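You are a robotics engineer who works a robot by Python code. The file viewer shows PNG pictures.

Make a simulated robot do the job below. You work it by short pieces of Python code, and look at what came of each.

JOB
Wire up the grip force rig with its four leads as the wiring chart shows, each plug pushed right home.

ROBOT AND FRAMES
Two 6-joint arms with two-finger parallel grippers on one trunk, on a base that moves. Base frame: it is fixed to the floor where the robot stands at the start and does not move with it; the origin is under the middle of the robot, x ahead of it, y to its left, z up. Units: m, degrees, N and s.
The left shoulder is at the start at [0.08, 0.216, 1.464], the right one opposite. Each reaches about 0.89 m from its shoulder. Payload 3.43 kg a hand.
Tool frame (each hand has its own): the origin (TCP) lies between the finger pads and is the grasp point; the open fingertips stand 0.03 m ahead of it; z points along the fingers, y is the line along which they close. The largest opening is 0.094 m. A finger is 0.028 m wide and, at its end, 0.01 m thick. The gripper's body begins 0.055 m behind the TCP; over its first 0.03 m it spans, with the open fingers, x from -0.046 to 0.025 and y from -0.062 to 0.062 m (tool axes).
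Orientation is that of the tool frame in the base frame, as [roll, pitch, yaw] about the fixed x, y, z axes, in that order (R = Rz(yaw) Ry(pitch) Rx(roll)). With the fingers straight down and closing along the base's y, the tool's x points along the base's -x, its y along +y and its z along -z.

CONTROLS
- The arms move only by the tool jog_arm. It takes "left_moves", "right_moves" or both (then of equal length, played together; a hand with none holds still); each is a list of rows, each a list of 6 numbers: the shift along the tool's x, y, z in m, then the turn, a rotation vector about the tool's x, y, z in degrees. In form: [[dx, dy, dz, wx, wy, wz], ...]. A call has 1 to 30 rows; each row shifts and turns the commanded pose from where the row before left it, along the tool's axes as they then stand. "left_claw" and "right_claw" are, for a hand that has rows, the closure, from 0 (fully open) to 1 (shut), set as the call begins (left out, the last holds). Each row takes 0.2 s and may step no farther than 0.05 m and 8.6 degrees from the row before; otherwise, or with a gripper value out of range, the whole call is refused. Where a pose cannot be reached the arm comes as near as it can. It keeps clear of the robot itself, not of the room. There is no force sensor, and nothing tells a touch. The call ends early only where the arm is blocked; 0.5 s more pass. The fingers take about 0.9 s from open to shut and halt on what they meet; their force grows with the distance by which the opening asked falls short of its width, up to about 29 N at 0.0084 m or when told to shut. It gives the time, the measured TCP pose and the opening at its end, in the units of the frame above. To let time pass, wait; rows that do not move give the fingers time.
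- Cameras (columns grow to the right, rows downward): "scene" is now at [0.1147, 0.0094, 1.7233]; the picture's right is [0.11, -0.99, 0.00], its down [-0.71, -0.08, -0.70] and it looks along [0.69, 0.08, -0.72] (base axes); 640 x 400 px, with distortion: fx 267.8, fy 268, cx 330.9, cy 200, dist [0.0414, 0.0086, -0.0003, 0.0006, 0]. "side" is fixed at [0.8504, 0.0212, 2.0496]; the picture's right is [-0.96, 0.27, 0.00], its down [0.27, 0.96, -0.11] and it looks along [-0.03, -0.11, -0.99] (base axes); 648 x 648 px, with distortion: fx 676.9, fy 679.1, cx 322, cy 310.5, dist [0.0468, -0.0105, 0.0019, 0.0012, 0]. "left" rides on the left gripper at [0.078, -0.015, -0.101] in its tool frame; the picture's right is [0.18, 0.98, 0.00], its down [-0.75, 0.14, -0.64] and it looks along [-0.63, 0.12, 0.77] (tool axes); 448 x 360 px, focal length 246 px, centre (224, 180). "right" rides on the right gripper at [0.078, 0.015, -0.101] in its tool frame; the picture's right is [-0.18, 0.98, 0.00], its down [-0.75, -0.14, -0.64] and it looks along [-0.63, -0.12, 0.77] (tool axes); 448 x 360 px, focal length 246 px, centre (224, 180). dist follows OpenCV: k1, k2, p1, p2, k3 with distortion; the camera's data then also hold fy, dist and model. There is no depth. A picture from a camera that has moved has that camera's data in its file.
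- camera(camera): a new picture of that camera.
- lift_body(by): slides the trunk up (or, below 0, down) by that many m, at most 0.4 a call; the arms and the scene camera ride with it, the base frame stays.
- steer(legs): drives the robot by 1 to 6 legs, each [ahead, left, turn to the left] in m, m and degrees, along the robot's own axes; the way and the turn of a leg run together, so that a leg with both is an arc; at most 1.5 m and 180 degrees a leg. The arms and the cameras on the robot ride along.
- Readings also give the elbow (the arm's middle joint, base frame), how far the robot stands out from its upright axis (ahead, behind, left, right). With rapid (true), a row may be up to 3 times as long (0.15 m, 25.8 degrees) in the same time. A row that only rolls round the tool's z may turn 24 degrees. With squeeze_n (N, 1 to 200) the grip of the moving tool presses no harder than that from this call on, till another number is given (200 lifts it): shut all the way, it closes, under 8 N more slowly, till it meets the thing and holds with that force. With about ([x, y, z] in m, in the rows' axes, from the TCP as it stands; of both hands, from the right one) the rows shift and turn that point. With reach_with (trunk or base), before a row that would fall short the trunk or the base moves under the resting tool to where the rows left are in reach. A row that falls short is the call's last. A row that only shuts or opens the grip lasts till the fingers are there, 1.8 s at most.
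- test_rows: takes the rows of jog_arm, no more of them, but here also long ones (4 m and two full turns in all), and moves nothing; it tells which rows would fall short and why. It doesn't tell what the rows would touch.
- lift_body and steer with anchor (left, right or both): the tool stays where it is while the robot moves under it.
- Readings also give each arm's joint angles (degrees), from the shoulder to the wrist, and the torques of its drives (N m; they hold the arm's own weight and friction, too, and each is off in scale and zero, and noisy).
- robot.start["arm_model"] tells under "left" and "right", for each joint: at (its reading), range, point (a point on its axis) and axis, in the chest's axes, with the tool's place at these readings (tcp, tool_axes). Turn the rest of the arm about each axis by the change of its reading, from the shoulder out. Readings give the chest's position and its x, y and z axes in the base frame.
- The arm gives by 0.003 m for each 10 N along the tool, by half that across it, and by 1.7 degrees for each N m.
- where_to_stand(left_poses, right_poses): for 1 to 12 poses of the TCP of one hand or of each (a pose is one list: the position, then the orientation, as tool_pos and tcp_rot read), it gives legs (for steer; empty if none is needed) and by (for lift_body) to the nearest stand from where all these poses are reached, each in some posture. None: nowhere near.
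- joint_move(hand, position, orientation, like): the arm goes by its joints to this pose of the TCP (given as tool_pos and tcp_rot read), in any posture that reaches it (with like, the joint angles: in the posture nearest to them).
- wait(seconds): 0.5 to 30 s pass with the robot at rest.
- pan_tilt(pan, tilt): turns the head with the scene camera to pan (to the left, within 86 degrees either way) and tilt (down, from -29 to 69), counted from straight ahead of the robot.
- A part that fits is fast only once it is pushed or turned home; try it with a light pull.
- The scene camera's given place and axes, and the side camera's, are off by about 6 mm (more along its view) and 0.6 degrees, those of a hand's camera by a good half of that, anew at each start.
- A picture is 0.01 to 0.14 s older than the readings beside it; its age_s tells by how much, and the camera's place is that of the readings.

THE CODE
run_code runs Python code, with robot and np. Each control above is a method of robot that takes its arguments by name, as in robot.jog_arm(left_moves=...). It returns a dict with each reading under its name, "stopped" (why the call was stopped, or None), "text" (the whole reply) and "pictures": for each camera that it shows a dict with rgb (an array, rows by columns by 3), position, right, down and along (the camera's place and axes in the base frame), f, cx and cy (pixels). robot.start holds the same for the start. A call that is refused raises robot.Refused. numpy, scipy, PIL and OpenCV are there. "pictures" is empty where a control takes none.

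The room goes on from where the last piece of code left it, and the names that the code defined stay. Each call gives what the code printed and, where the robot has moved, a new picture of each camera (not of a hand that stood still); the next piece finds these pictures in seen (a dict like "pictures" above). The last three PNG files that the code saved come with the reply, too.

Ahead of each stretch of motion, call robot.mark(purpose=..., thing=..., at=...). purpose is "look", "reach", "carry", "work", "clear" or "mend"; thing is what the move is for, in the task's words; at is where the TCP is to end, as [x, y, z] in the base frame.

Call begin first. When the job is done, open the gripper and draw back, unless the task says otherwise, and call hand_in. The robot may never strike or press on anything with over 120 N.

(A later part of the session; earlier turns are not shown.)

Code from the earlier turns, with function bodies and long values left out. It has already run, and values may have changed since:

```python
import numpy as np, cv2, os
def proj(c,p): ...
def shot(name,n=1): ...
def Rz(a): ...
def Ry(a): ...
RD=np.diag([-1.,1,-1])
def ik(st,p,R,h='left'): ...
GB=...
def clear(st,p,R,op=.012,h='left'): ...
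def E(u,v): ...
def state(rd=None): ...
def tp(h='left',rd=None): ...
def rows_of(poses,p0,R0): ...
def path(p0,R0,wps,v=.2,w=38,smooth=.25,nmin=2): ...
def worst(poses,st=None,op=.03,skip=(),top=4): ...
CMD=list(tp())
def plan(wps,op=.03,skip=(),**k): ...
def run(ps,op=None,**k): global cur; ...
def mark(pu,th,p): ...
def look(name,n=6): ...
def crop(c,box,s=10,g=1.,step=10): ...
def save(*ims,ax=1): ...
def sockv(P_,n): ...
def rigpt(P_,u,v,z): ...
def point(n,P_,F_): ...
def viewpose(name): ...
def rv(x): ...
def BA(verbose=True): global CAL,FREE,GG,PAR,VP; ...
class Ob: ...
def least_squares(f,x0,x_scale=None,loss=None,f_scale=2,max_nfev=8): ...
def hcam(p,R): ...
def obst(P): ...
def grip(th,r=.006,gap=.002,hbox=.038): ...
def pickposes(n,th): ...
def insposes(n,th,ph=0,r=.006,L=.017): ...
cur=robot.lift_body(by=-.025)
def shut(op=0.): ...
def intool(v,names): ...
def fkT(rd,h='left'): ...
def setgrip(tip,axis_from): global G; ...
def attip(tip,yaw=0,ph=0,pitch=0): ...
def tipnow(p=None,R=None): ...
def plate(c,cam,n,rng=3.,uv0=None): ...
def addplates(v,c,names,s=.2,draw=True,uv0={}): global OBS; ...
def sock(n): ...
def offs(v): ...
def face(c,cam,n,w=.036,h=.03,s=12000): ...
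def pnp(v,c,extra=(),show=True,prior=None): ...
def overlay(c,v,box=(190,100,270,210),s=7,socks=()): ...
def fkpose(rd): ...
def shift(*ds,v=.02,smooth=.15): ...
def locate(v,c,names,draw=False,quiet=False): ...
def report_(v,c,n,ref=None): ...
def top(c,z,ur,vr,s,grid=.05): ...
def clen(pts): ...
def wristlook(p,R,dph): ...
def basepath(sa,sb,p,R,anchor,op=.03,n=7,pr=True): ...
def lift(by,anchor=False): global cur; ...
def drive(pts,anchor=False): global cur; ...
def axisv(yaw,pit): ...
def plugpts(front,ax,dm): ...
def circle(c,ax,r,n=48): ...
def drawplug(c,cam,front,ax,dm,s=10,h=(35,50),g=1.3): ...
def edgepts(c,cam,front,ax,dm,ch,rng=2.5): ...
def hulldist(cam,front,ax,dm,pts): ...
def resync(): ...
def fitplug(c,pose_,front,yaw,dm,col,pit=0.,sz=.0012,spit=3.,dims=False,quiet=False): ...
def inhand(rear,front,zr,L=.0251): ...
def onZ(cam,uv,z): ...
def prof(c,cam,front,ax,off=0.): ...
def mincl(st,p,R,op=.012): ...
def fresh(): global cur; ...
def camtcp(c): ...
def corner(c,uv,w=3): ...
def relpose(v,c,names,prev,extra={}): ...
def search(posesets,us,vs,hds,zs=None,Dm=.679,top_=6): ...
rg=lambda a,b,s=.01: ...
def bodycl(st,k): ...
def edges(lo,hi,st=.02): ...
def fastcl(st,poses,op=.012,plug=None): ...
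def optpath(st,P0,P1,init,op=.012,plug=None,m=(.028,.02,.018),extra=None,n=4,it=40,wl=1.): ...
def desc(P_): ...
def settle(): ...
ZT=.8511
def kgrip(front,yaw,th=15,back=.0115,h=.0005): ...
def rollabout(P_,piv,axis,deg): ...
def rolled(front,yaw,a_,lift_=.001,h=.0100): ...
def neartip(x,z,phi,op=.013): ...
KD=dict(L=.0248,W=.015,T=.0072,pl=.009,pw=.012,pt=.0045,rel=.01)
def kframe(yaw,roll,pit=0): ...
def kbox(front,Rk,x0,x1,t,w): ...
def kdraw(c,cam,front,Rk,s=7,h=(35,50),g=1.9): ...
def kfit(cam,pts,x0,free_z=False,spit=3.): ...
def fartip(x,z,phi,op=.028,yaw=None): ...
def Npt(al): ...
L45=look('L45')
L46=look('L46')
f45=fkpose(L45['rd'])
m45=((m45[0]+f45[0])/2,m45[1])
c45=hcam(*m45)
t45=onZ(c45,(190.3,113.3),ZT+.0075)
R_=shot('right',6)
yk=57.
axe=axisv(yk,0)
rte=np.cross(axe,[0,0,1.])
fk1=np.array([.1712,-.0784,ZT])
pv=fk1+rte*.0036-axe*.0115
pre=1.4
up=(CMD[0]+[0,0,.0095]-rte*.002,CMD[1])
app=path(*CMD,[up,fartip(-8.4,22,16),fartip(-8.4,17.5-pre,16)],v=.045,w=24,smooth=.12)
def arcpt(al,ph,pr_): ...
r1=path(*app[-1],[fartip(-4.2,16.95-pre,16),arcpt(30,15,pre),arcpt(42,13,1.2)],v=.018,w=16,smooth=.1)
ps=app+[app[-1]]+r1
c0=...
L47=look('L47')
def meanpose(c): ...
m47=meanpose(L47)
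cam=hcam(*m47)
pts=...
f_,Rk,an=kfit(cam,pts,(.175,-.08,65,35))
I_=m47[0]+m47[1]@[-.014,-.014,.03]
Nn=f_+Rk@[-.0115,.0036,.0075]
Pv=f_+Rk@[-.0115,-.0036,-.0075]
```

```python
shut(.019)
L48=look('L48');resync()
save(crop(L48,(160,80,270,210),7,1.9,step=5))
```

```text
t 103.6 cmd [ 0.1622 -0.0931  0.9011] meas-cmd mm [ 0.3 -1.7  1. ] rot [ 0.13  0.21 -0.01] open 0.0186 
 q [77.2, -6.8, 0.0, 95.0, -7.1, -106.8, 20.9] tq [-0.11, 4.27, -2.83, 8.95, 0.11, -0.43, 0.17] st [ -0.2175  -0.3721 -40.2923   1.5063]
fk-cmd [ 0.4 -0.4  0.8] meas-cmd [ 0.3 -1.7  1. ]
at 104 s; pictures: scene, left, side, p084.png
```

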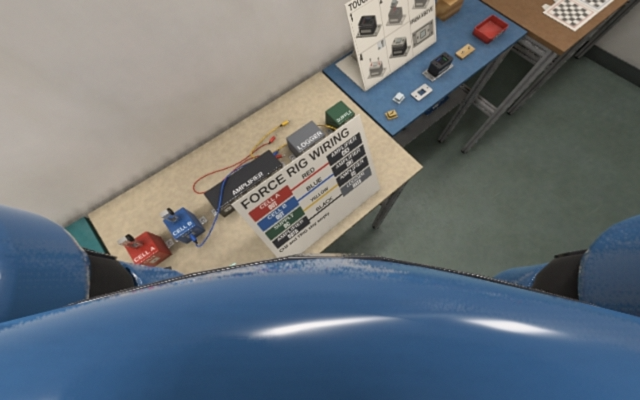

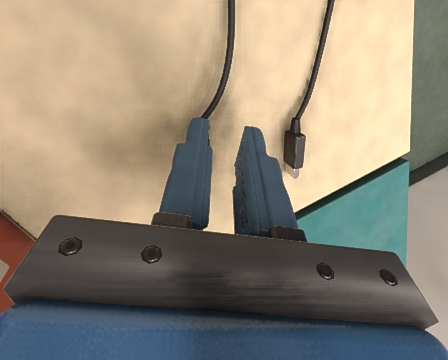

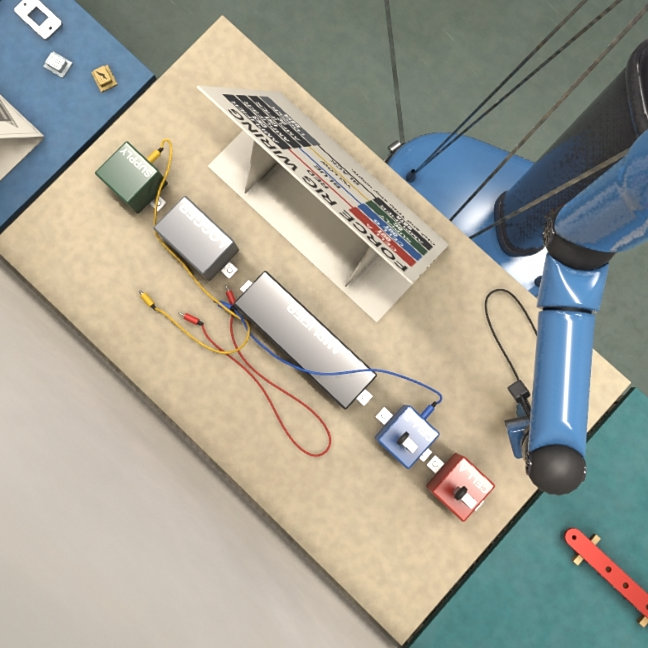

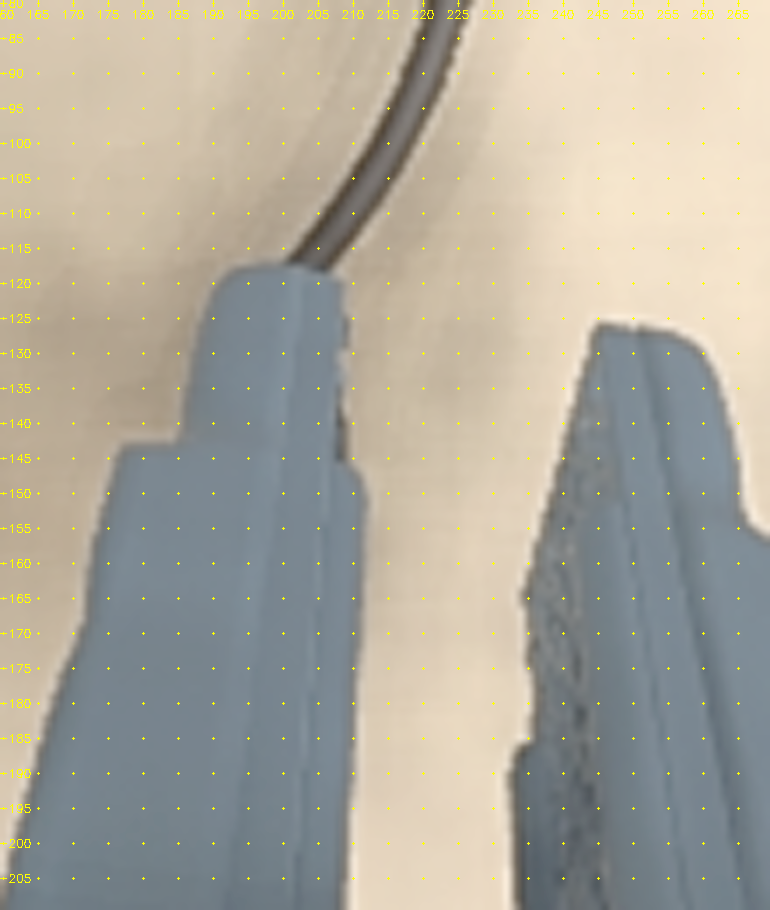

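```python
OPK=.0186
def cpt(al,ph,pr_,yaw=None,x0=1.2):
    b=np.radians(al-16.7);return fartip(x0+15.66*np.sin(b),15.66*np.cos(b)+.9-pr_,ph,OPK,yaw)
c0=CMD[0]+CMD[1]@[-.014,-OPK/2,.03]-pv;print(c0@rte,c0@axe,c0[2])
r2=path(*CMD,[cpt(20,12,1.3,58),cpt(32,6,1.3,60),cpt(42,-2,1.2,62),cpt(52,-10,1.,63)],v=.016,w=20,smooth=.1)
worst(r2,op=OPK)
for q in r2: c0=q[0]+q[1]@[-.014,-OPK/2,.03]-pv;print((np.array([c0@rte,c0@axe,c0[2]])*1e3).round(1),end=' ')
print(robot.test_rows(left_moves=rows_of(r2+[cpt(65,-22,.5,63)],*CMD))['text'][:200])
run(r2)
L49=look('L49');resync()
save(crop(L49,(160,80,270,210),7,1.9,step=5))
```

```text
-0.0014522150562013593 -5.642301450178073e-18 0.01618210439031109
n 8 Dmax 0.515 qmin [  78.  -10.   95.   -6. -106.    9.] qmax [  93.   -7.   97.   12. -101.   21.]
   [('finger', 'table', 0.0076, 7), ('body', 'box', 0.057, 0), ('body', 'bar', 0.0701, 0), ('block', 'box', 0.0749, 0)]
[ 0.5 -0.  15.7] [ 3.1 -0.  15. ] [ 4.9 -0.  14.7] [ 6.3 -0.  14.3] [ 7.5 -0.  14. ] [ 8.6 -0.  13.5] [ 9.7 -0.  12.9] [10.2 -0.  12.7] every row is in reach
t 105.6 cmd [ 0.161  -0.0935  0.8944] meas-cmd mm [ 1.  -1.4 -0.9] rot [-0.1   0.21 -0.08] open 0.0186 
 q [93.2, -9.6, 0.0, 96.4, 12.5, -101.1, 9.7] tq [-1.09, 4.76, -2.53, 9.38, 0.51, -0.42, 0.11] st [ -0.2177  -0.3717 -40.281    1.5063]
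fk-cmd [ 0.3 -0.7 -0.5] meas-cmd [ 1.  -1.4 -0.9]
at 106 s; pictures: scene, left, side, p085.png
```

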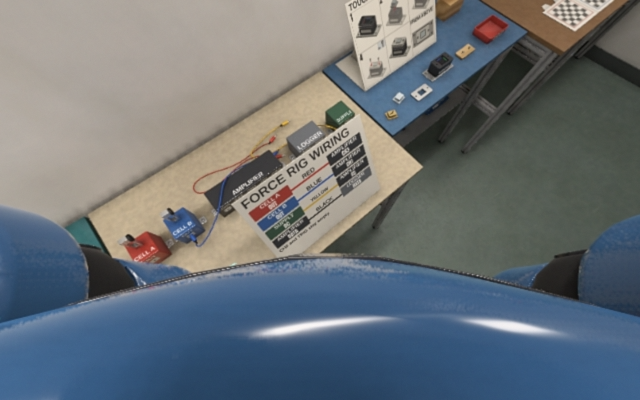

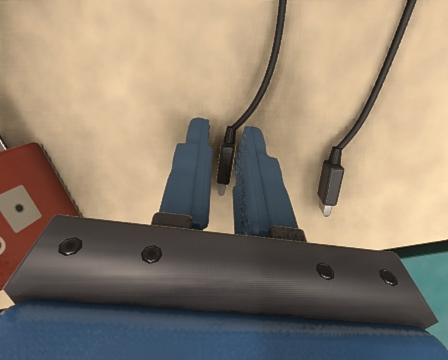

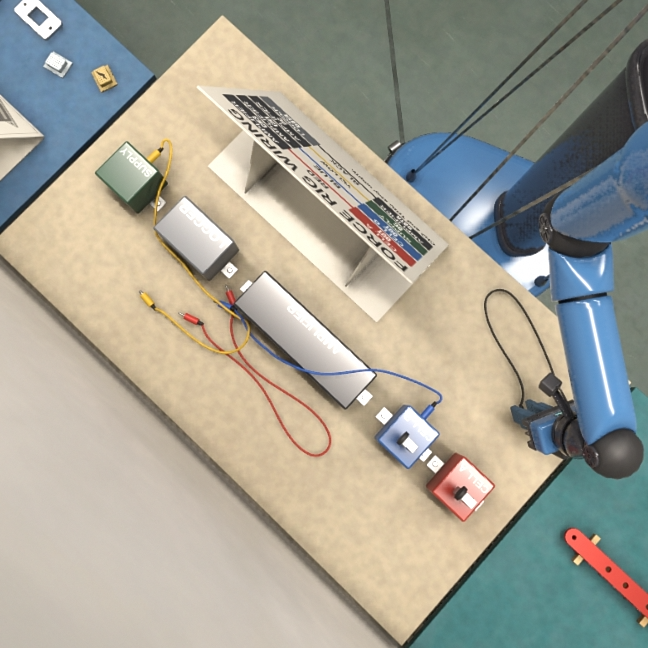

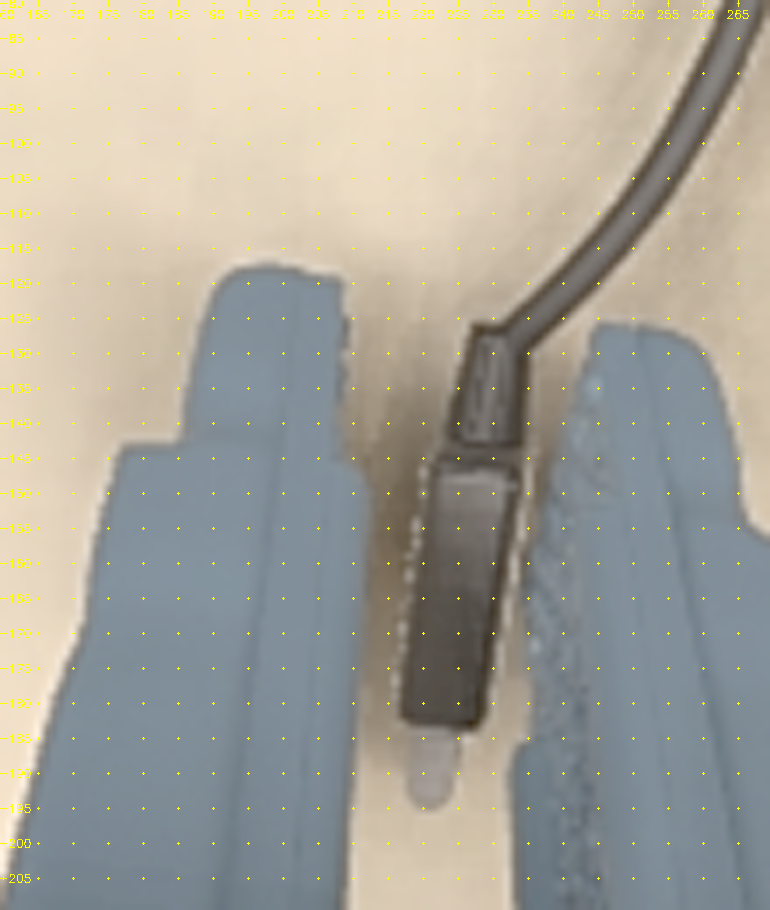

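```python
cam=hcam(*CMD)
pts=[((-24.8,-3.6,7.5),(221.7,145.3)),((-24.8,3.6,7.5),(233.8,146.8)),((0,3.6,7.5),(228,184.3)),((0,-3.6,7.5),(216.6,183)),((9,0,6),(221,195.2)),((-34.8,0,0),(230.5,126.3))]
f_,Rk,an=kfit(cam,pts,(.17,-.07,63,0));print('in tool',CMD[1].T@(f_-CMD[0]))
fk1=np.r_[f_[:2],ZT+.0035];yk=an[0]
for fe_ in((.152,-.066),(.152,-.058),(.16,-.066)):
  for y_ in(38,32,26):
    P_,rt_=rolled(np.r_[fe_,0],y_,46,0,.0105);k,c_=clear(state(),*P_,.011)
    P3=(P_[0]+rt_*.004,P_[1]);k3,c3=clear(state(),*P3,.011)
    lo=(P_[0]+GB['body']@P_[1].T);d_=np.linalg.norm(lo-[.24,-.218,.892],axis=1).min()
    print(fe_,y_,k['q'].round(0),round(bodycl(state(),k),3),c3[1:3],'blue',round(d_,3))
```

```text
front [ 0.1697 -0.0782  0.8592] yaw roll pitch [65.7 -4.2 -0.7] rms 0.26
in tool [-0.0266  0.0052  0.0286]
(0.152, -0.066) 38 [  55.   -2.   76.  -34. -108.   29.] 0.145 [(0.0031, 'wrist', 'bar'), (0.0081, 'fore', 'bar')] blue 0.045
(0.152, -0.066) 32 [  53.   -5.   79.  -36. -106.   26.] 0.132 [(0.0054, 'wrist', 'bar'), (0.0104, 'fore', 'bar')] blue 0.044
(0.152, -0.066) 26 [  51.   -7.   82.  -38. -104.   22.] 0.119 [(0.0161, 'wrist', 'bar'), (0.0211, 'fore', 'bar')] blue 0.044
(0.152, -0.058) 38 [  56.   -2.   76.  -35. -107.   28.] 0.147 [(0.009, 'wrist', 'bar'), (0.014, 'fore', 'bar')] blue 0.051
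(0.152, -0.058) 32 [  54.   -4.   79.  -37. -105.   24.] 0.134 [(0.0087, 'wrist', 'bar'), (0.0137, 'fore', 'bar')] blue 0.049
(0.152, -0.058) 26 [  53.   -7.   81.  -39. -103.   21.] 0.121 [(0.0171, 'wrist', 'bar'), (0.0221, 'fore', 'bar')] blue 0.049
(0.16, -0.066) 38 [  55.   -1.   75.  -34. -108.   29.] 0.152 [(-0.0012, 'wrist', 'bar'), (0.0038, 'fore', 'bar')] blue 0.044
(0.16, -0.066) 32 [  53.   -3.   78.  -36. -106.   26.] 0.138 [(-0.0014, 'wrist', 'bar'), (0.0036, 'fore', 'bar')] blue 0.041
(0.16, -0.066) 26 [  51.   -6.   80.  -38. -104.   22.] 0.126 [(0.0085, 'wrist', 'bar'), (0.0135, 'fore', 'bar')] blue 0.041
at 106 s; pictures: none, as the robot has not moved
```

```python
def rolled(front,yaw,a_,lift_=.001,h=.0105,th=15,back=.006):
    ax_=axisv(yaw,0);rt_=np.cross(ax_,[0,0,1.]);P_=rollabout(kgrip(front,yaw,th,back,h),np.r_[front[:2],ZT]+rt_*.0037,ax_,a_);return (P_[0]+[0,0,lift_],P_[1]),rt_
for th in(3,6,9):
 for fe_ in((.155,-.066),(.163,-.07)):
  for y_ in(48,42,36):
    P_,rt_=rolled(np.r_[fe_,0],y_,47,0,.0105,th,.005);k,c_=clear(state(),*P_,.011)
    P3=(P_[0]+rt_*.003,P_[1]);k3,c3=clear(state(),*P3,.011)
    lo=(P_[0]+np.vstack(list(GB.values()))@P_[1].T);d_=np.linalg.norm(lo-[.24,-.218,.892],axis=1).min()
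    print(th,fe_,y_,k['q'].round(0),round(bodycl(state(),k),3),c3[1:3],'blue',round(d_,3))
print(bodycl(state(),ik(state(),*kgrip(fk1,yk,5,.005,.0105))))
```

```text
3 (0.155, -0.066) 48 [  53.   -4.   78.  -36. -106.   37.] 0.137 [(0.0013, 'wrist', 'bar'), (0.0063, 'fore', 'bar')] blue 0.039
3 (0.155, -0.066) 42 [  51.   -6.   81.  -38. -103.   34.] 0.124 [(0.0108, 'wrist', 'bar'), (0.0158, 'fore', 'bar')] blue 0.037
3 (0.155, -0.066) 36 [  49.   -9.   83.  -40. -101.   30.] 0.111 [(0.0254, 'wrist', 'bar'), (0.0304, 'fore', 'bar')] blue 0.039
3 (0.163, -0.07) 48 [  52.   -3.   77.  -35. -106.   38.] 0.142 [(-0.0022, 'finger', 'table'), (-0.0017, 'fore', 'bar')] blue 0.035
3 (0.163, -0.07) 42 [  50.   -5.   80.  -37. -104.   34.] 0.129 [(0.0031, 'wrist', 'bar'), (0.0081, 'fore', 'bar')] blue 0.032
3 (0.163, -0.07) 36 [  48.   -8.   82.  -39. -101.   31.] 0.117 [(0.0177, 'wrist', 'bar'), (0.0227, 'fore', 'bar')] blue 0.034
6 (0.155, -0.066) 48 [  54.   -2.   76.  -35. -107.   36.] 0.145 [(0.0002, 'wrist', 'bar'), (0.0052, 'fore', 'bar')] blue 0.043
6 (0.155, -0.066) 42 [  52.   -5.   79.  -37. -105.   33.] 0.132 [(0.0039, 'wrist', 'bar'), (0.0089, 'fore', 'bar')] blue 0.038
6 (0.155, -0.066) 36 [  50.   -7.   82.  -38. -102.   30.] 0.119 [(0.0158, 'wrist', 'bar'), (0.0208, 'fore', 'bar')] blue 0.039
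6 (0.163, -0.07) 48 [  53.   -1.   75.  -34. -108.   37.] 0.151 [(-0.0022, 'finger', 'table'), (-0.0022, 'fore', 'bar')] blue 0.039
6 (0.163, -0.07) 42 [  51.   -3.   78.  -36. -105.   34.] 0.137 [(-0.0022, 'finger', 'table'), (0.0008, 'fore', 'bar')] blue 0.034
6 (0.163, -0.07) 36 [  49.   -6.   81.  -38. -103.   31.] 0.125 [(0.0082, 'wrist', 'bar'), (0.0132, 'fore', 'bar')] blue 0.034
9 (0.155, -0.066) 48 [  55.   -0.   74.  -33. -109.   36.] 0.154 [(0.0031, 'wrist', 'bar'), (0.0081, 'fore', 'bar')] blue 0.047
9 (0.155, -0.066) 42 [  53.   -3.   77.  -35. -107.   33.] 0.141 [(-0.0, 'wrist', 'bar'), (0.005, 'fore', 'bar')] blue 0.04
9 (0.155, -0.066) 36 [  51.   -5.   80.  -37. -104.   29.] 0.128 [(0.0072, 'wrist', 'bar'), (0.0122, 'fore', 'bar')] blue 0.039
9 (0.163, -0.07) 48 [  54.    1.   73.  -33. -109.   37.] 0.16 [(-0.0022, 'finger', 'table'), (0.0019, 'fore', 'bar')] blue 0.043
9 (0.163, -0.07) 42 [  52.   -2.   76.  -35. -107.   33.] 0.146 [(-0.003, 'fore', 'bar'), (-0.0022, 'finger', 'table')] blue 0.036
9 (0.163, -0.07) 36 [  50.   -4.   79.  -37. -105.   30.] 0.133 [(-0.0007, 'wrist', 'bar'), (0.0043, 'fore', 'bar')] blue 0.034
0.071503786173883
at 106 s; pictures: none, as the robot has not moved
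```

```python
TH_,BK_,H_=10,.005,.0106
Pg=kgrip(fk1,yk,TH_,BK_,H_)
fe=np.array([.155,-.069,ZT+.0035]);ye=30;AL=46
wp=[rolled(fk1+(fe-fk1)*t_,yk+(ye-yk)*t_,AL*a_,l_,H_,TH_,BK_)[0] for t_,a_,l_ in((.25,.2,.0012),(.5,.42,.0016),(.75,.68,.0014),(.97,.95,.0006),(1,1,-.0007))]
p1=path(*CMD,[Pg],v=.035,w=24,smooth=.12);p2=path(*Pg,wp,v=.08,w=32)
worst(p1,op=.0186);worst(p2,op=.008);print(robot.test_rows(left_moves=rows_of(p1+p2,*CMD))['text'][:200])
for q in p1: print(((q[1].T@(fk1-q[0]))[1]*1e3).round(1),end=' ')
```

```text
n 4 Dmax 0.506 qmin [  86.  -11.   97.    3. -100.   11.] qmax [ 92. -10.  99.  11. -97.  20.]
   [('finger', 'table', 0.008, 0), ('body', 'box', 0.0692, 3), ('body', 'table', 0.0821, 0), ('block', 'table', 0.0858, 0)]
n 12 Dmax 0.561 qmin [  50.  -11.   83.  -38. -102.   19.] qmax [ 85.  -8.  99.   2. -98.  26.]
   [('finger', 'table', -0.0015, 11), ('wrist', 'bar', 0.0211, 11), ('fore', 'bar', 0.0261, 11), ('body', 'table', 0.0302, 11)]
every row is in reach
5.0 2.9 0.9 -0.0
at 106 s; pictures: scene, side
```

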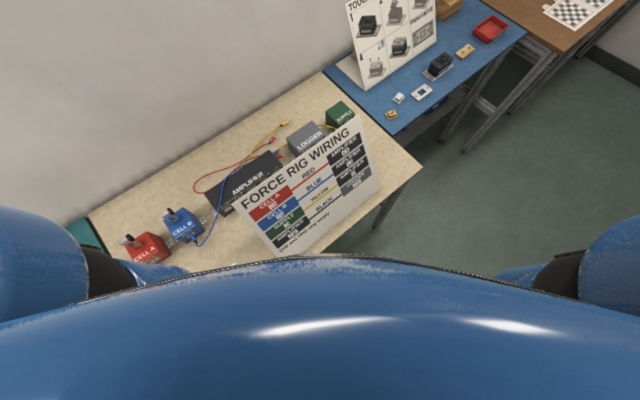

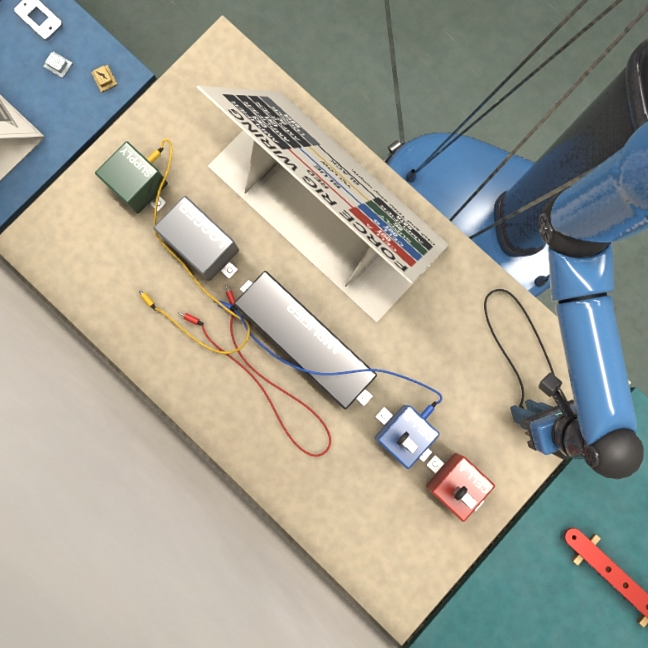

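```python
mark('mend','black lead plug, lay it flat',p2[-1][0])
run(p1);shut();run(p2)
L50=look('L50');resync()
shut(.0112)
L51=look('L51');resync()
save(crop(L50,(185,95,265,200),7,1.9,step=5),crop(L51,(185,95,265,200),7,1.9,step=5))
```

```text
t 106.9 cmd [ 0.1642 -0.0905  0.8937] meas-cmd mm [ 0.6 -0.3 -0.2] rot [-0.2   0.52 -0.09] open 0.0186 
 q [85.6, -11.0, 0.0, 99.0, 3.3, -97.8, 20.6] tq [-0.5, 4.96, -2.5, 9.48, 0.17, -0.12, 0.2] st [ -0.2177  -0.3717 -40.2866   1.5064]
t 107.4 cmd [ 0.1642 -0.0905  0.8937] meas-cmd mm [ 0.6 -0.3 -0.3] rot [-0.11  0.48 -0.09] open 0.0082 
 q [85.6, -11.0, 0.0, 99.0, 3.3, -97.8, 20.6] tq [-0.85, 4.82, -2.1, 9.52, 0.32, -0.19, 0.14] st [ -0.2176  -0.3719 -40.2866   1.5064]
t 110.1 cmd [ 0.1591 -0.1033  0.8826] meas-cmd mm [0.1 0.6 0.8] rot [ 0.16  0.21 -0.06] open 0.0082 
 q [49.9, -7.6, 0.0, 82.4, -38.4, -102.5, 25.4] tq [-0.68, 4.07, -2.67, 7.17, -0.38, -0.05, 0.05] st [ -0.2175  -0.3722 -40.2923   1.5064]
fk-cmd [ 0.3 -0.4  0.4] meas-cmd [0.1 0.6 0.8]
t 111.0 cmd [ 0.1591 -0.1033  0.8826] meas-cmd mm [-0.3  0.6  1.2] rot [ 0.1   0.29 -0.46] open 0.0101 
 q [49.9, -7.7, 0.0, 82.5, -38.5, -102.5, 25.2] tq [-0.43, 4.52, -2.49, 8.03, 0.17, -0.06, -0.03] st [ -0.2183  -0.3723 -40.2866   1.5064]
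fk-cmd [-0.3 -0.2  0.7] meas-cmd [-0.3  0.6  1.2]
at 111 s; pictures: scene, left, side, p086.png
```

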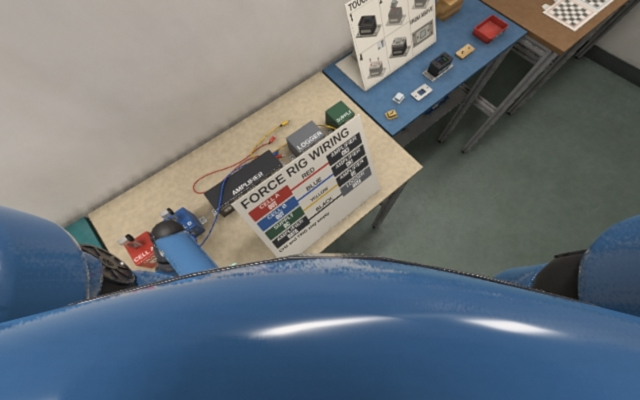

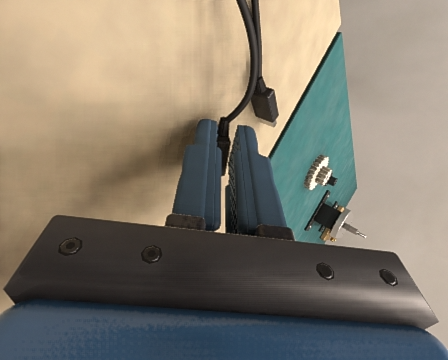

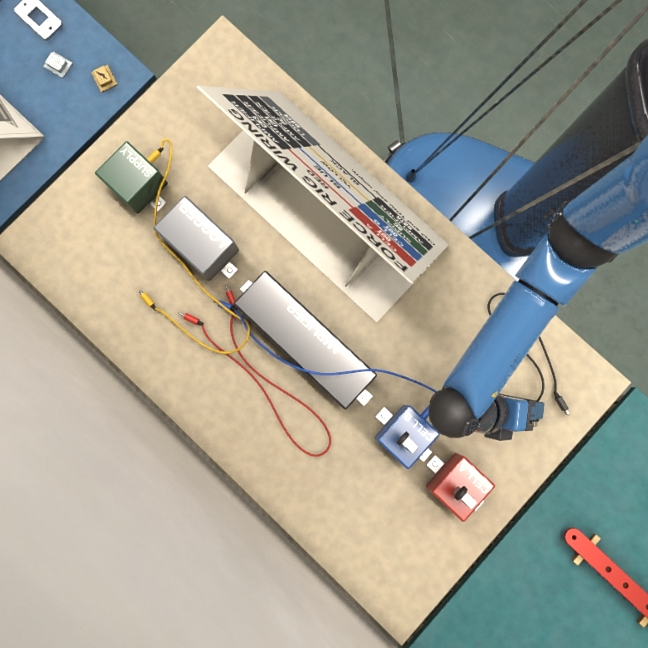

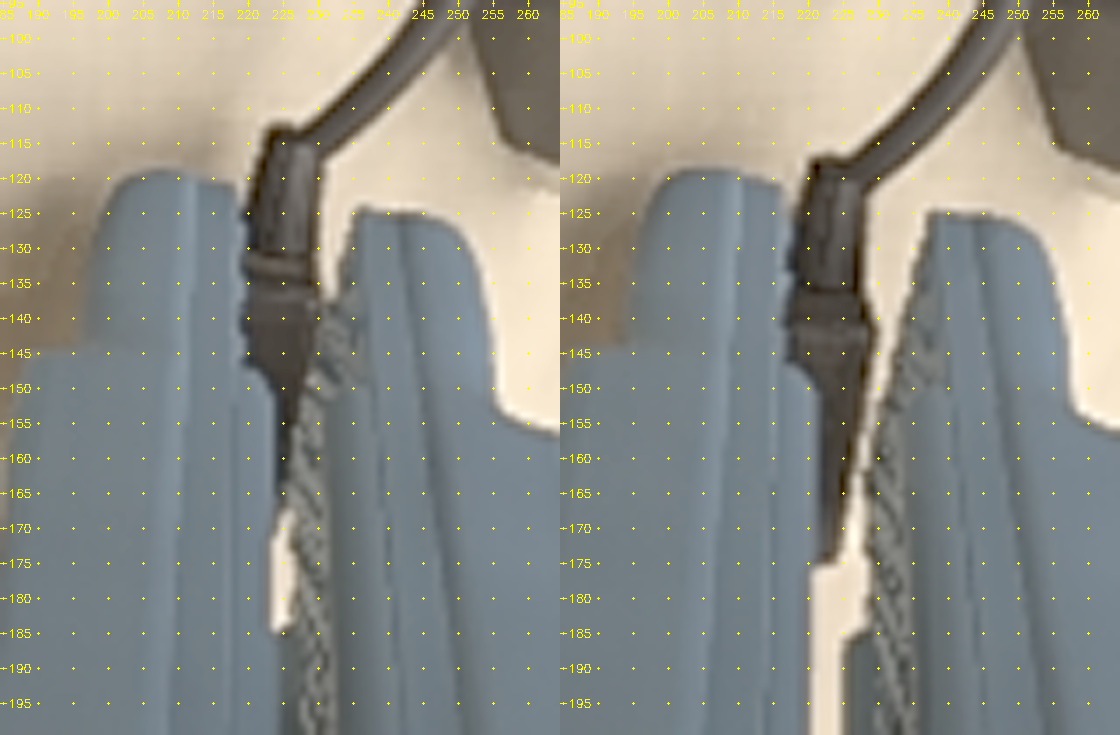

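```python
axe=axisv(ye,0);rte=np.cross(axe,[0,0,1.]);pv=np.r_[fe[:2],ZT]+rte*.0037-axe*BK_
def neartip(x,z,phi,op=.0112,th=TH_,s=0):
    R=rv(axe*np.radians(phi))@Rz(ye)@Ry(th)@RD;return pv+rte*x/1e3+axe*s/1e3+[0,0,z/1e3]-R@[-.014,op/2,.03],R
def loc(q,y): return ((q[0]+q[1]@[-.014,y,.03]-pv)@np.stack([rte,axe,[0,0,1.]],1)*1e3).round(1)
print(loc(CMD,.0056),loc(meanpose(L51),.005))
wp=[neartip(4.2,12.9,39),neartip(7.2,11.7,30),neartip(9.8,10,19),neartip(11,8.3,8),neartip(11.2,7.8,3)]
ps=plan(wp,op=.0112,v=.02,w=22,smooth=.12)
for q in ps: print(loc(q,.0056),loc(q,-.0056),end='|')
run(ps)
L52=look('L52');resync()
save(crop(L52,(185,95,275,210),8,1.9,step=5))
```

```text
[ 1.2  0.  13.4] [ 1.2 -0.  13.9]
n 11 Dmax 0.555 qmin [  51.  -13.   84.  -37. -102.  -10.] qmax [ 80.  -8. 100.  -5. -96.  24.]
   [('finger', 'table', -0.0022, 0), ('wrist', 'bar', 0.0259, 0), ('fore', 'bar', 0.0309, 0), ('body', 'table', 0.0338, 0)]
left hand would fall short: row 7, 8, 9, 10 (row 7: the arm would meet the robot's body; short by 0.001 m and 3.0 degrees; another posture of the arm reaches the last pose; with reach_with the robot looks for a place from which the rows are in reach)
[ 2.1  0.  13.2] [10.2  0.   5.4]|[ 4.  -0.  12.9] [12.6 -0.   5.8]|[ 5.4 -0.  12.3] [14.5 -0.   5.9]|[ 6.9 -0.  11.8] [16.5 -0.   6. ]|[ 7.9 -0.  11.1] [17.9 -0.   6.1]|[ 9.   0.  10.4] [19.3 -0.   6.2]|[ 9.8 -0.   9.8] [20.5 -0.   6.3]|[10.3 -0.   9. ] [21.2 -0.   6.4]|[10.8  0.   8.5] [21.9  0.   6.6]|[11.1  0.   8. ] [22.3  0.   7. ]|[11.2 -0.   7.8] [22.4 -0.   7.2]|t 112.8 cmd [ 0.1543 -0.095   0.8905] meas-cmd mm [ 5.1 -7.8 -1.7] rot [15.2   9.05 -0.11] open 0.011 
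 q [65.3, -12.7, 0.0, 97.3, -19.5, -96.9, 6.4] tq [-0.9, 4.31, -2.56, 8.88, -0.35, -0.25, 0.14] st [ -0.2179  -0.3719 -40.2866   1.5063]
fk-cmd [ 3.7 -7.6 -1.7] meas-cmd [ 5.1 -7.8 -1.7]
at 113 s; pictures: scene, left, side, p087.png
```

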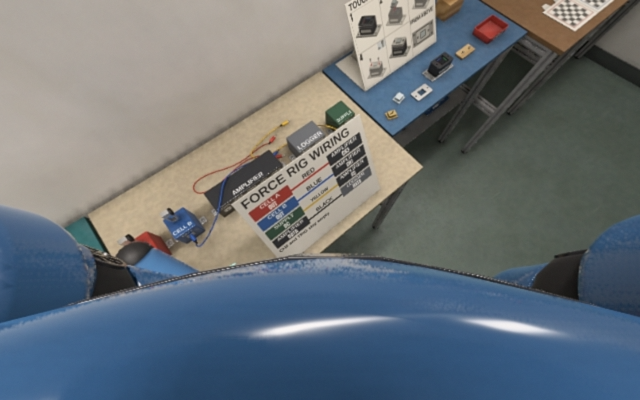

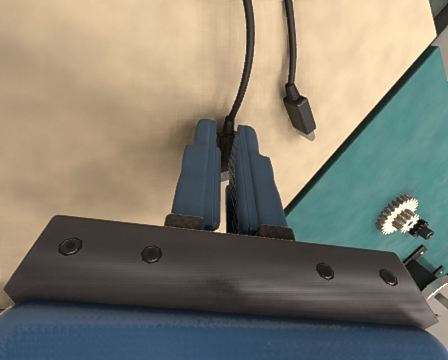

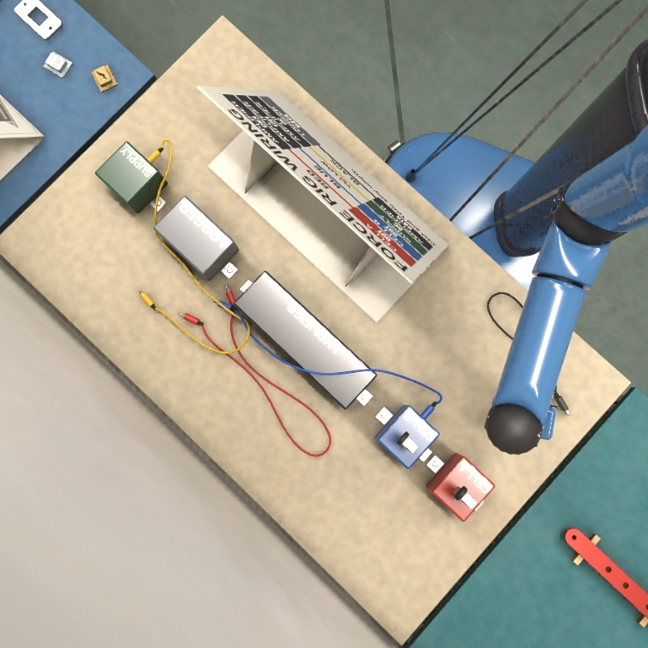

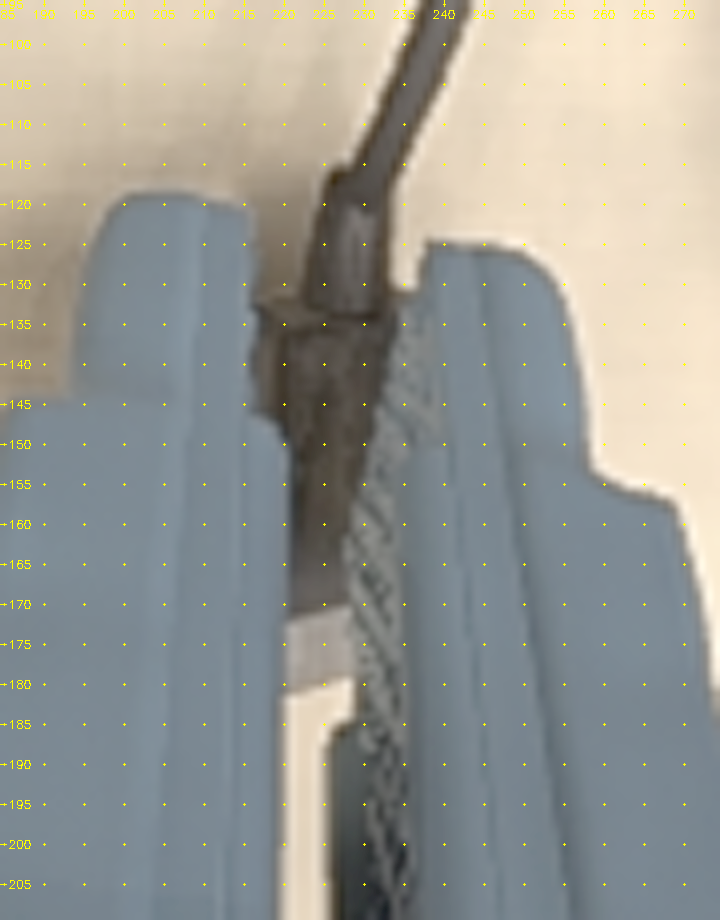

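```python
print(cur['text'][:700])
CMD[:]=meanpose(L52);L52['cmd']=tuple(CMD);print(desc(CMD),loc(CMD,.0055),loc(CMD,-.0055),bodycl(state(),ik(state(),*CMD)))
cam=hcam(*CMD)
pts=[((-34.8,0,0),(229.7,116)),((-24.8,3.6,0),(228.5,134)),((-24.8,3.6,7.5),(217.5,134.5)),((0,3.6,1),(224,171.2)),((9,2.2,0),(223.5,180.4))]
f_,Rk,an=kfit(cam,pts,(.163,-.075,33,70));save(kdraw(L52,cam,f_,Rk,s=9))
print('N',((f_+Rk@[-.008,.0036,.0075]-pv)@np.stack([rte,axe,[0,0,1.]],1)*1e3).round(1),'pivot',((f_+Rk@[-.008,-.0036,-.0075]-pv)@np.stack([rte,axe,[0,0,1.]],1)*1e3).round(1))
```

```text
t: 112.8
left_tool_pos: [0.5179, 0.1491, 0.8888]
left_tcp_rot: [159.0, -9.6, -115.2]
left_opening: 0.011
left_joint angles: [65.3, -12.7, 0.0, 97.3, -19.5, -96.9, 6.4]
left_joint torques: [-0.9, 4.31, -2.56, 8.88, -0.35, -0.25, 0.14]
left_elbow: [0.4244, -0.1139, 1.1432]
left hand out of reach, approached as far as the arm can: row 7 (row 7: the arm would meet the robot's body; short by 0.001 m and 3.0 degrees)
right_tool_pos: [0.365, -0.8922, 1.0075]
right_tcp_rot: [-179.9, 0.0, 81.0]
right_opening: 0.094
right_joint angles: [83.2, 6.1, 0.0, 102.0, -0.1, -108.0, 6.7]
right_joint torques: [0.48, 13.27, -0.24, 5.93, 0.05, 0.02, -0.06]
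right_elbow: [0.3768, -0.5803, 1.1471]
left joints allow a
([0.159, -0.103, 0.889], 'yaw 30 th 10 ph -21') [10.9 -0.2  9.7] [21.2 -0.2  5.8] 0.08548260273472424
front [ 0.1626 -0.0802  0.8561] yaw roll pitch [34.9 98.2 -0.8] rms 0.44
N [18.4 -1.4  7.4] pivot [ 2.6 -2.7  2.4]
at 113 s; pictures: p088.png
```

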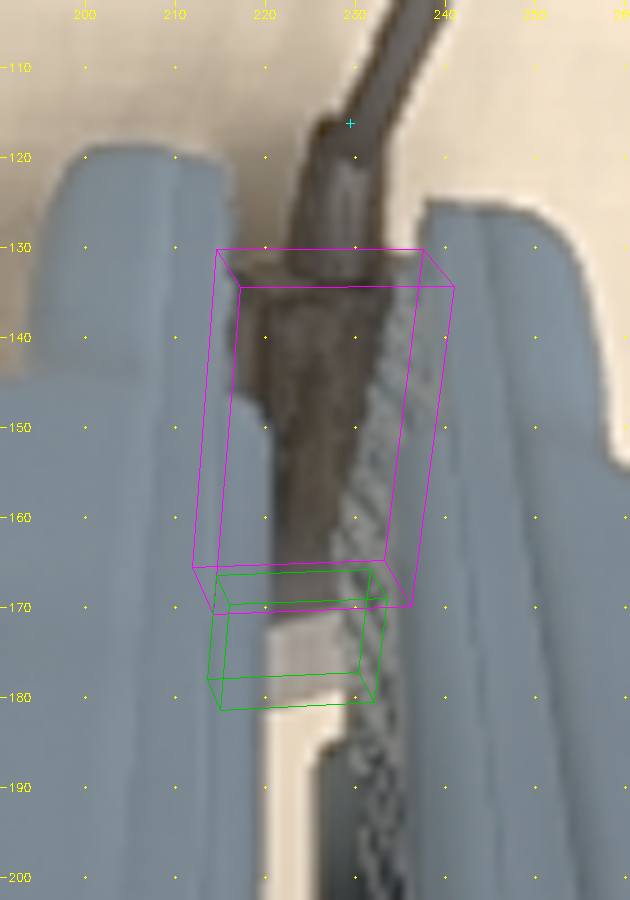

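```python
def kfit2(cam,pts,lines,x0,roll=None,spit=3.):
    "lines: (two points in the plug's frame, pixel lying on that edge)"
    def un(x): return x[:3],kframe(*np.degrees(x[3:6]))
    def f(x):
        fr_,Rk=un(x);low=kbox(fr_,Rk,-KD['L'],0,KD['T'],KD['W'])[:,2].min();r=[]
        for p,q in pts: r+=list((proj(cam,fr_+Rk@np.array(p)/1e3)-q)/.5)
        for pa,pb,q in lines:
            a,b=proj(cam,fr_+Rk@np.array(pa)/1e3),proj(cam,fr_+Rk@np.array(pb)/1e3);d=(b-a)/np.linalg.norm(b-a);r.append((d[0]*(q[1]-a[1])-d[1]*(q[0]-a[0]))/.4)
        return np.r_[r,(low-ZT)/.0004,x[5]/np.radians(spit),0 if roll is None else (x[4]-np.radians(roll))/1e-3]
    o=least_squares(f,np.r_[x0[0],x0[1],ZT+.005,np.radians(x0[2:4]),0.],max_nfev=15);x=o.x
    print('front',x[:3].round(4),'yaw roll pitch',np.degrees(x[3:]).round(1),'cost',(f(x)**2).sum().round(1));return x[:3],kframe(*np.degrees(x[3:])),np.degrees(x[3:])
FE=((0,3.6,7.5),(0,3.6,-7.5));TE=((9,2.2,6),(9,2.2,-6));NE=((0,3.6,7.5),(-24.8,3.6,7.5));RE=((-24.8,3.6,7.5),(-24.8,3.6,-7.5))
ims=[]
for r_ in(60,70,80,90):
    f_,Rk,an=kfit2(cam,[((-34.8,0,0),(229.7,116.3))],[(*FE,(221.5,171.9)),(*FE,(227.5,170.2)),(*TE,(220.5,181.4)),(*TE,(228,179.4)),((-34.8,0,0),(0,0,0),(227.7,131))],(.163,-.075,33,r_),r_)
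    ims.append(kdraw(L52,cam,f_,Rk,s=7,h=(26,46),g=2.3))
save(*ims);save(crop(L52,(205,110,250,190),13,2.6,step=5))
```

```text
front [ 0.1648 -0.085   0.8589] yaw roll pitch [26.7 60.  -2.4] cost 8.9
front [ 0.1635 -0.0822  0.8571] yaw roll pitch [31.8 70.  -0. ] cost 2.2
front [ 0.1625 -0.0802  0.856 ] yaw roll pitch [35.7 80.   0.9] cost 3.2
front [ 0.1619 -0.0781  0.8549] yaw roll pitch [38.1 90.   0.2] cost 11.6
at 113 s; pictures: p089.png, p090.png
```

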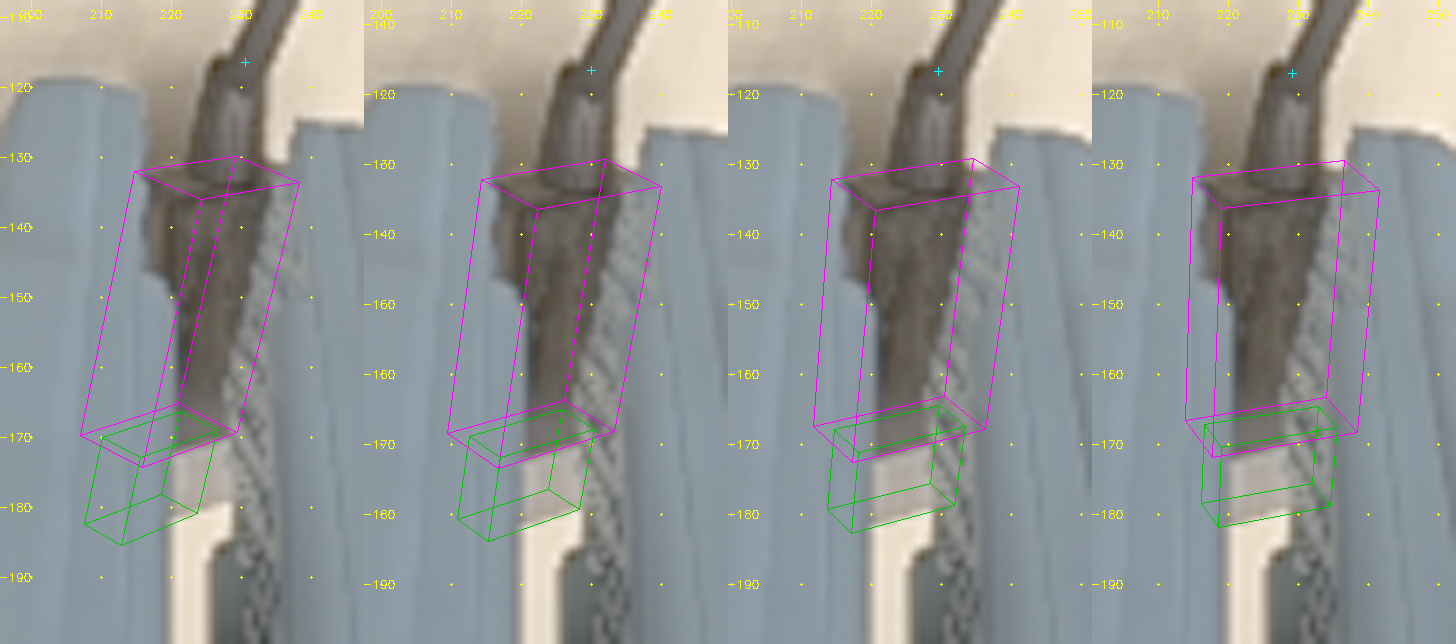

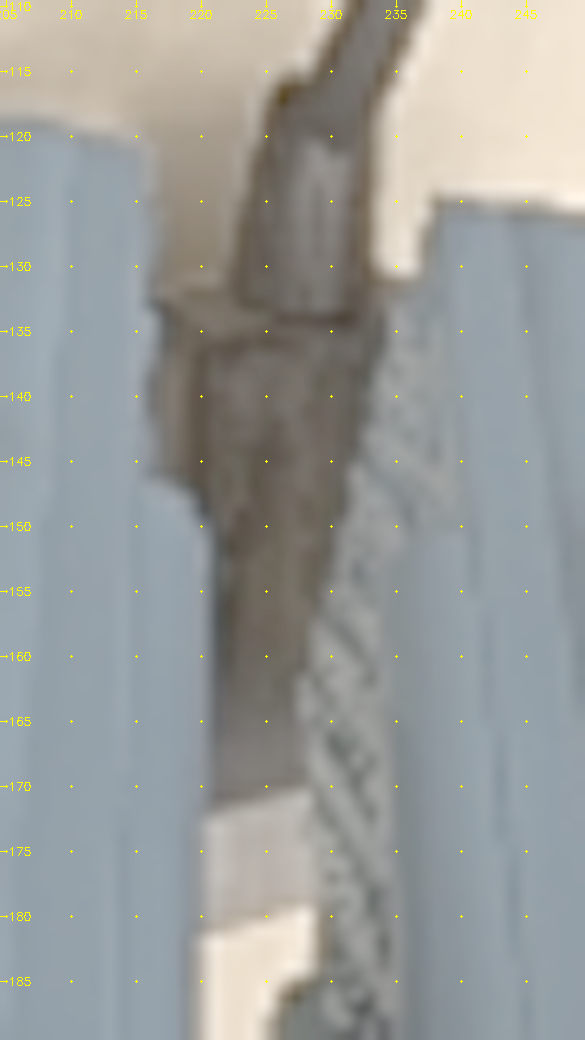

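```python
def ok(ps):
    t_=robot.test_rows(left_moves=rows_of(ps[:30],*CMD))['text'];print(t_[:300]);return t_.startswith('every row')
def neartip(x,z,phi,op=.011,th=10,s=0,yaw=30):
    R=rv(axe*np.radians(phi))@Rz(yaw)@Ry(th)@RD;return pv+rte*x/1e3+axe*s/1e3+[0,0,z/1e3]-R@[-.014,op/2,.03],R
wp=[neartip(11.2,8.6,13,th=14,s=-1.5,yaw=32),neartip(11.2,7.4,5,th=16,s=-3,yaw=34)]
ps=path(*CMD,wp,v=.02,w=20,smooth=.12);worst(ps,op=.011)
print([round(bodycl(state(),ik(state(),*q)),3) for q in ps])
Pn=kgrip(np.array([.1625,-.0802,0]),36,15,.0115,.0005);print(bodycl(state(),ik(state(),*Pn)))
if ok(ps+[(Pn[0]+[0,0,.011],Pn[1]),Pn]):
    run(ps)
    L53=look('L53');resync()
    save(crop(L53,(185,95,275,210),8,2.2,step=5))
```

```text
n 6 Dmax 0.510 qmin [  67.  -12.   96.  -18. -102.   -4.] qmax [ 78. -10.  97.  -6. -97.   6.]
   [('finger', 'table', 0.0022, 0), ('block', 'box', 0.0635, 0), ('body', 'box', 0.0638, 0), ('body', 'table', 0.0682, 0)]
[np.float64(0.087), np.float64(0.09), np.float64(0.094), np.float64(0.097), np.float64(0.1), np.float64(0.102)]
0.10109483428141575
every row is in reach
t 114.5 cmd [ 0.1557 -0.0958  0.8906] meas-cmd mm [0.  1.8 1. ] rot [0.52 0.14 0.05] open 0.011 
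 q [78.2, -9.4, 0.0, 96.2, -6.5, -101.9, -3.6] tq [-0.75, 4.2, -2.5, 8.37, 0.08, -0.29, 0.13] st [ -0.2178  -0.3719 -40.2866   1.5064]
fk-cmd [0.3 0.7 0.4] meas-cmd [0.  1.8 1. ]
at 115 s; pictures: scene, left, side, p091.png
```

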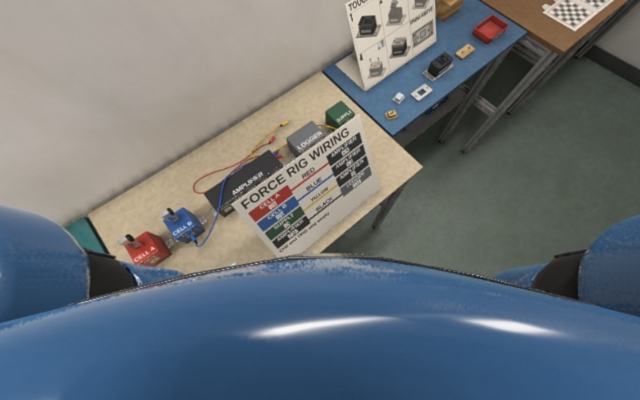

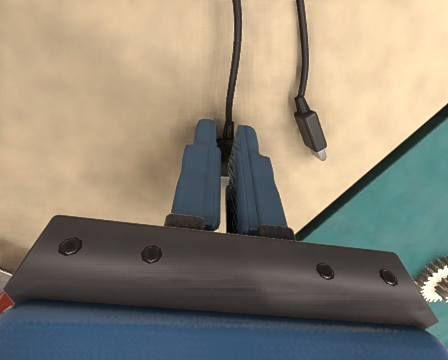

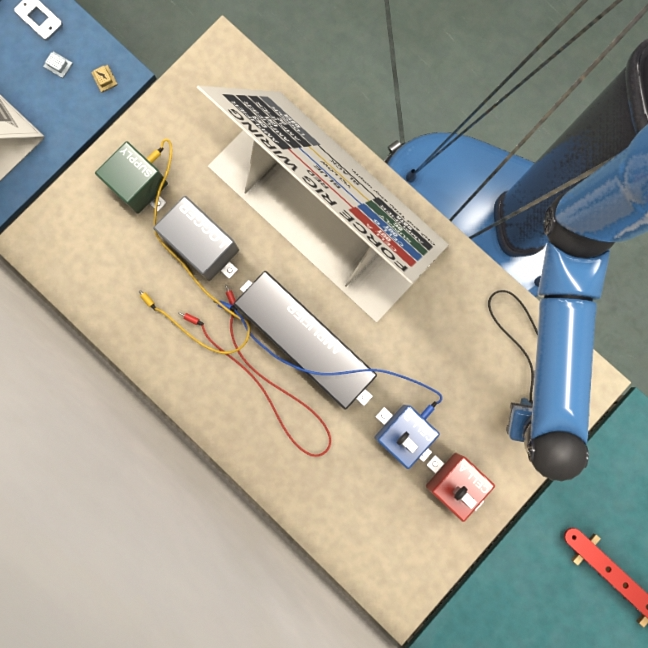

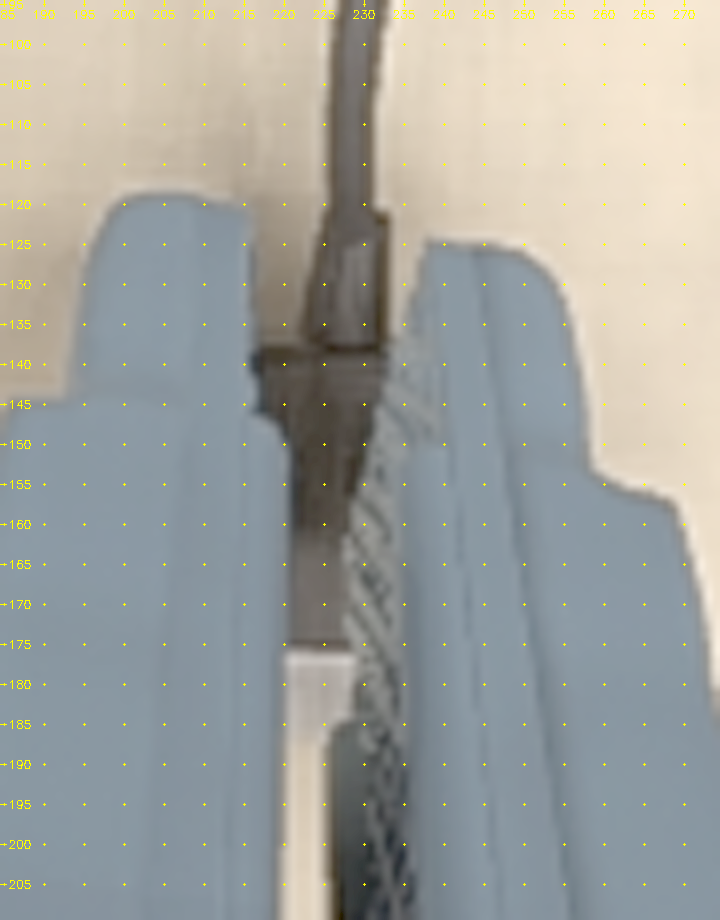

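```python
P_=neartip(9.5,12,1,th=15.5,s=-3,yaw=36)
ps=path(*CMD,[(CMD[0]+[0,0,.003],CMD[1]),P_],v=.012,w=14,smooth=.12)
if ok(ps):
    run(ps)
    L54=look('L54');resync()
    save(crop(L54,(185,95,275,210),8,2.2,step=5))
```

```text
every row is in reach
t 115.7 cmd [ 0.1538 -0.0926  0.8956] meas-cmd mm [-0.4  0.2  0.1] rot [ 0.25 -0.06 -0.02] open 0.011 
 q [82.3, -9.4, 0.0, 97.2, -2.8, -102.8, -6.1] tq [-1.27, 4.37, -2.35, 8.89, 0.09, -0.23, 0.2] st [ -0.2178  -0.3719 -40.2866   1.5064]
fk-cmd [-0.4  0.7 -0.3] meas-cmd [-0.4  0.2  0.1]
at 116 s; pictures: scene, left, side, p092.png
```

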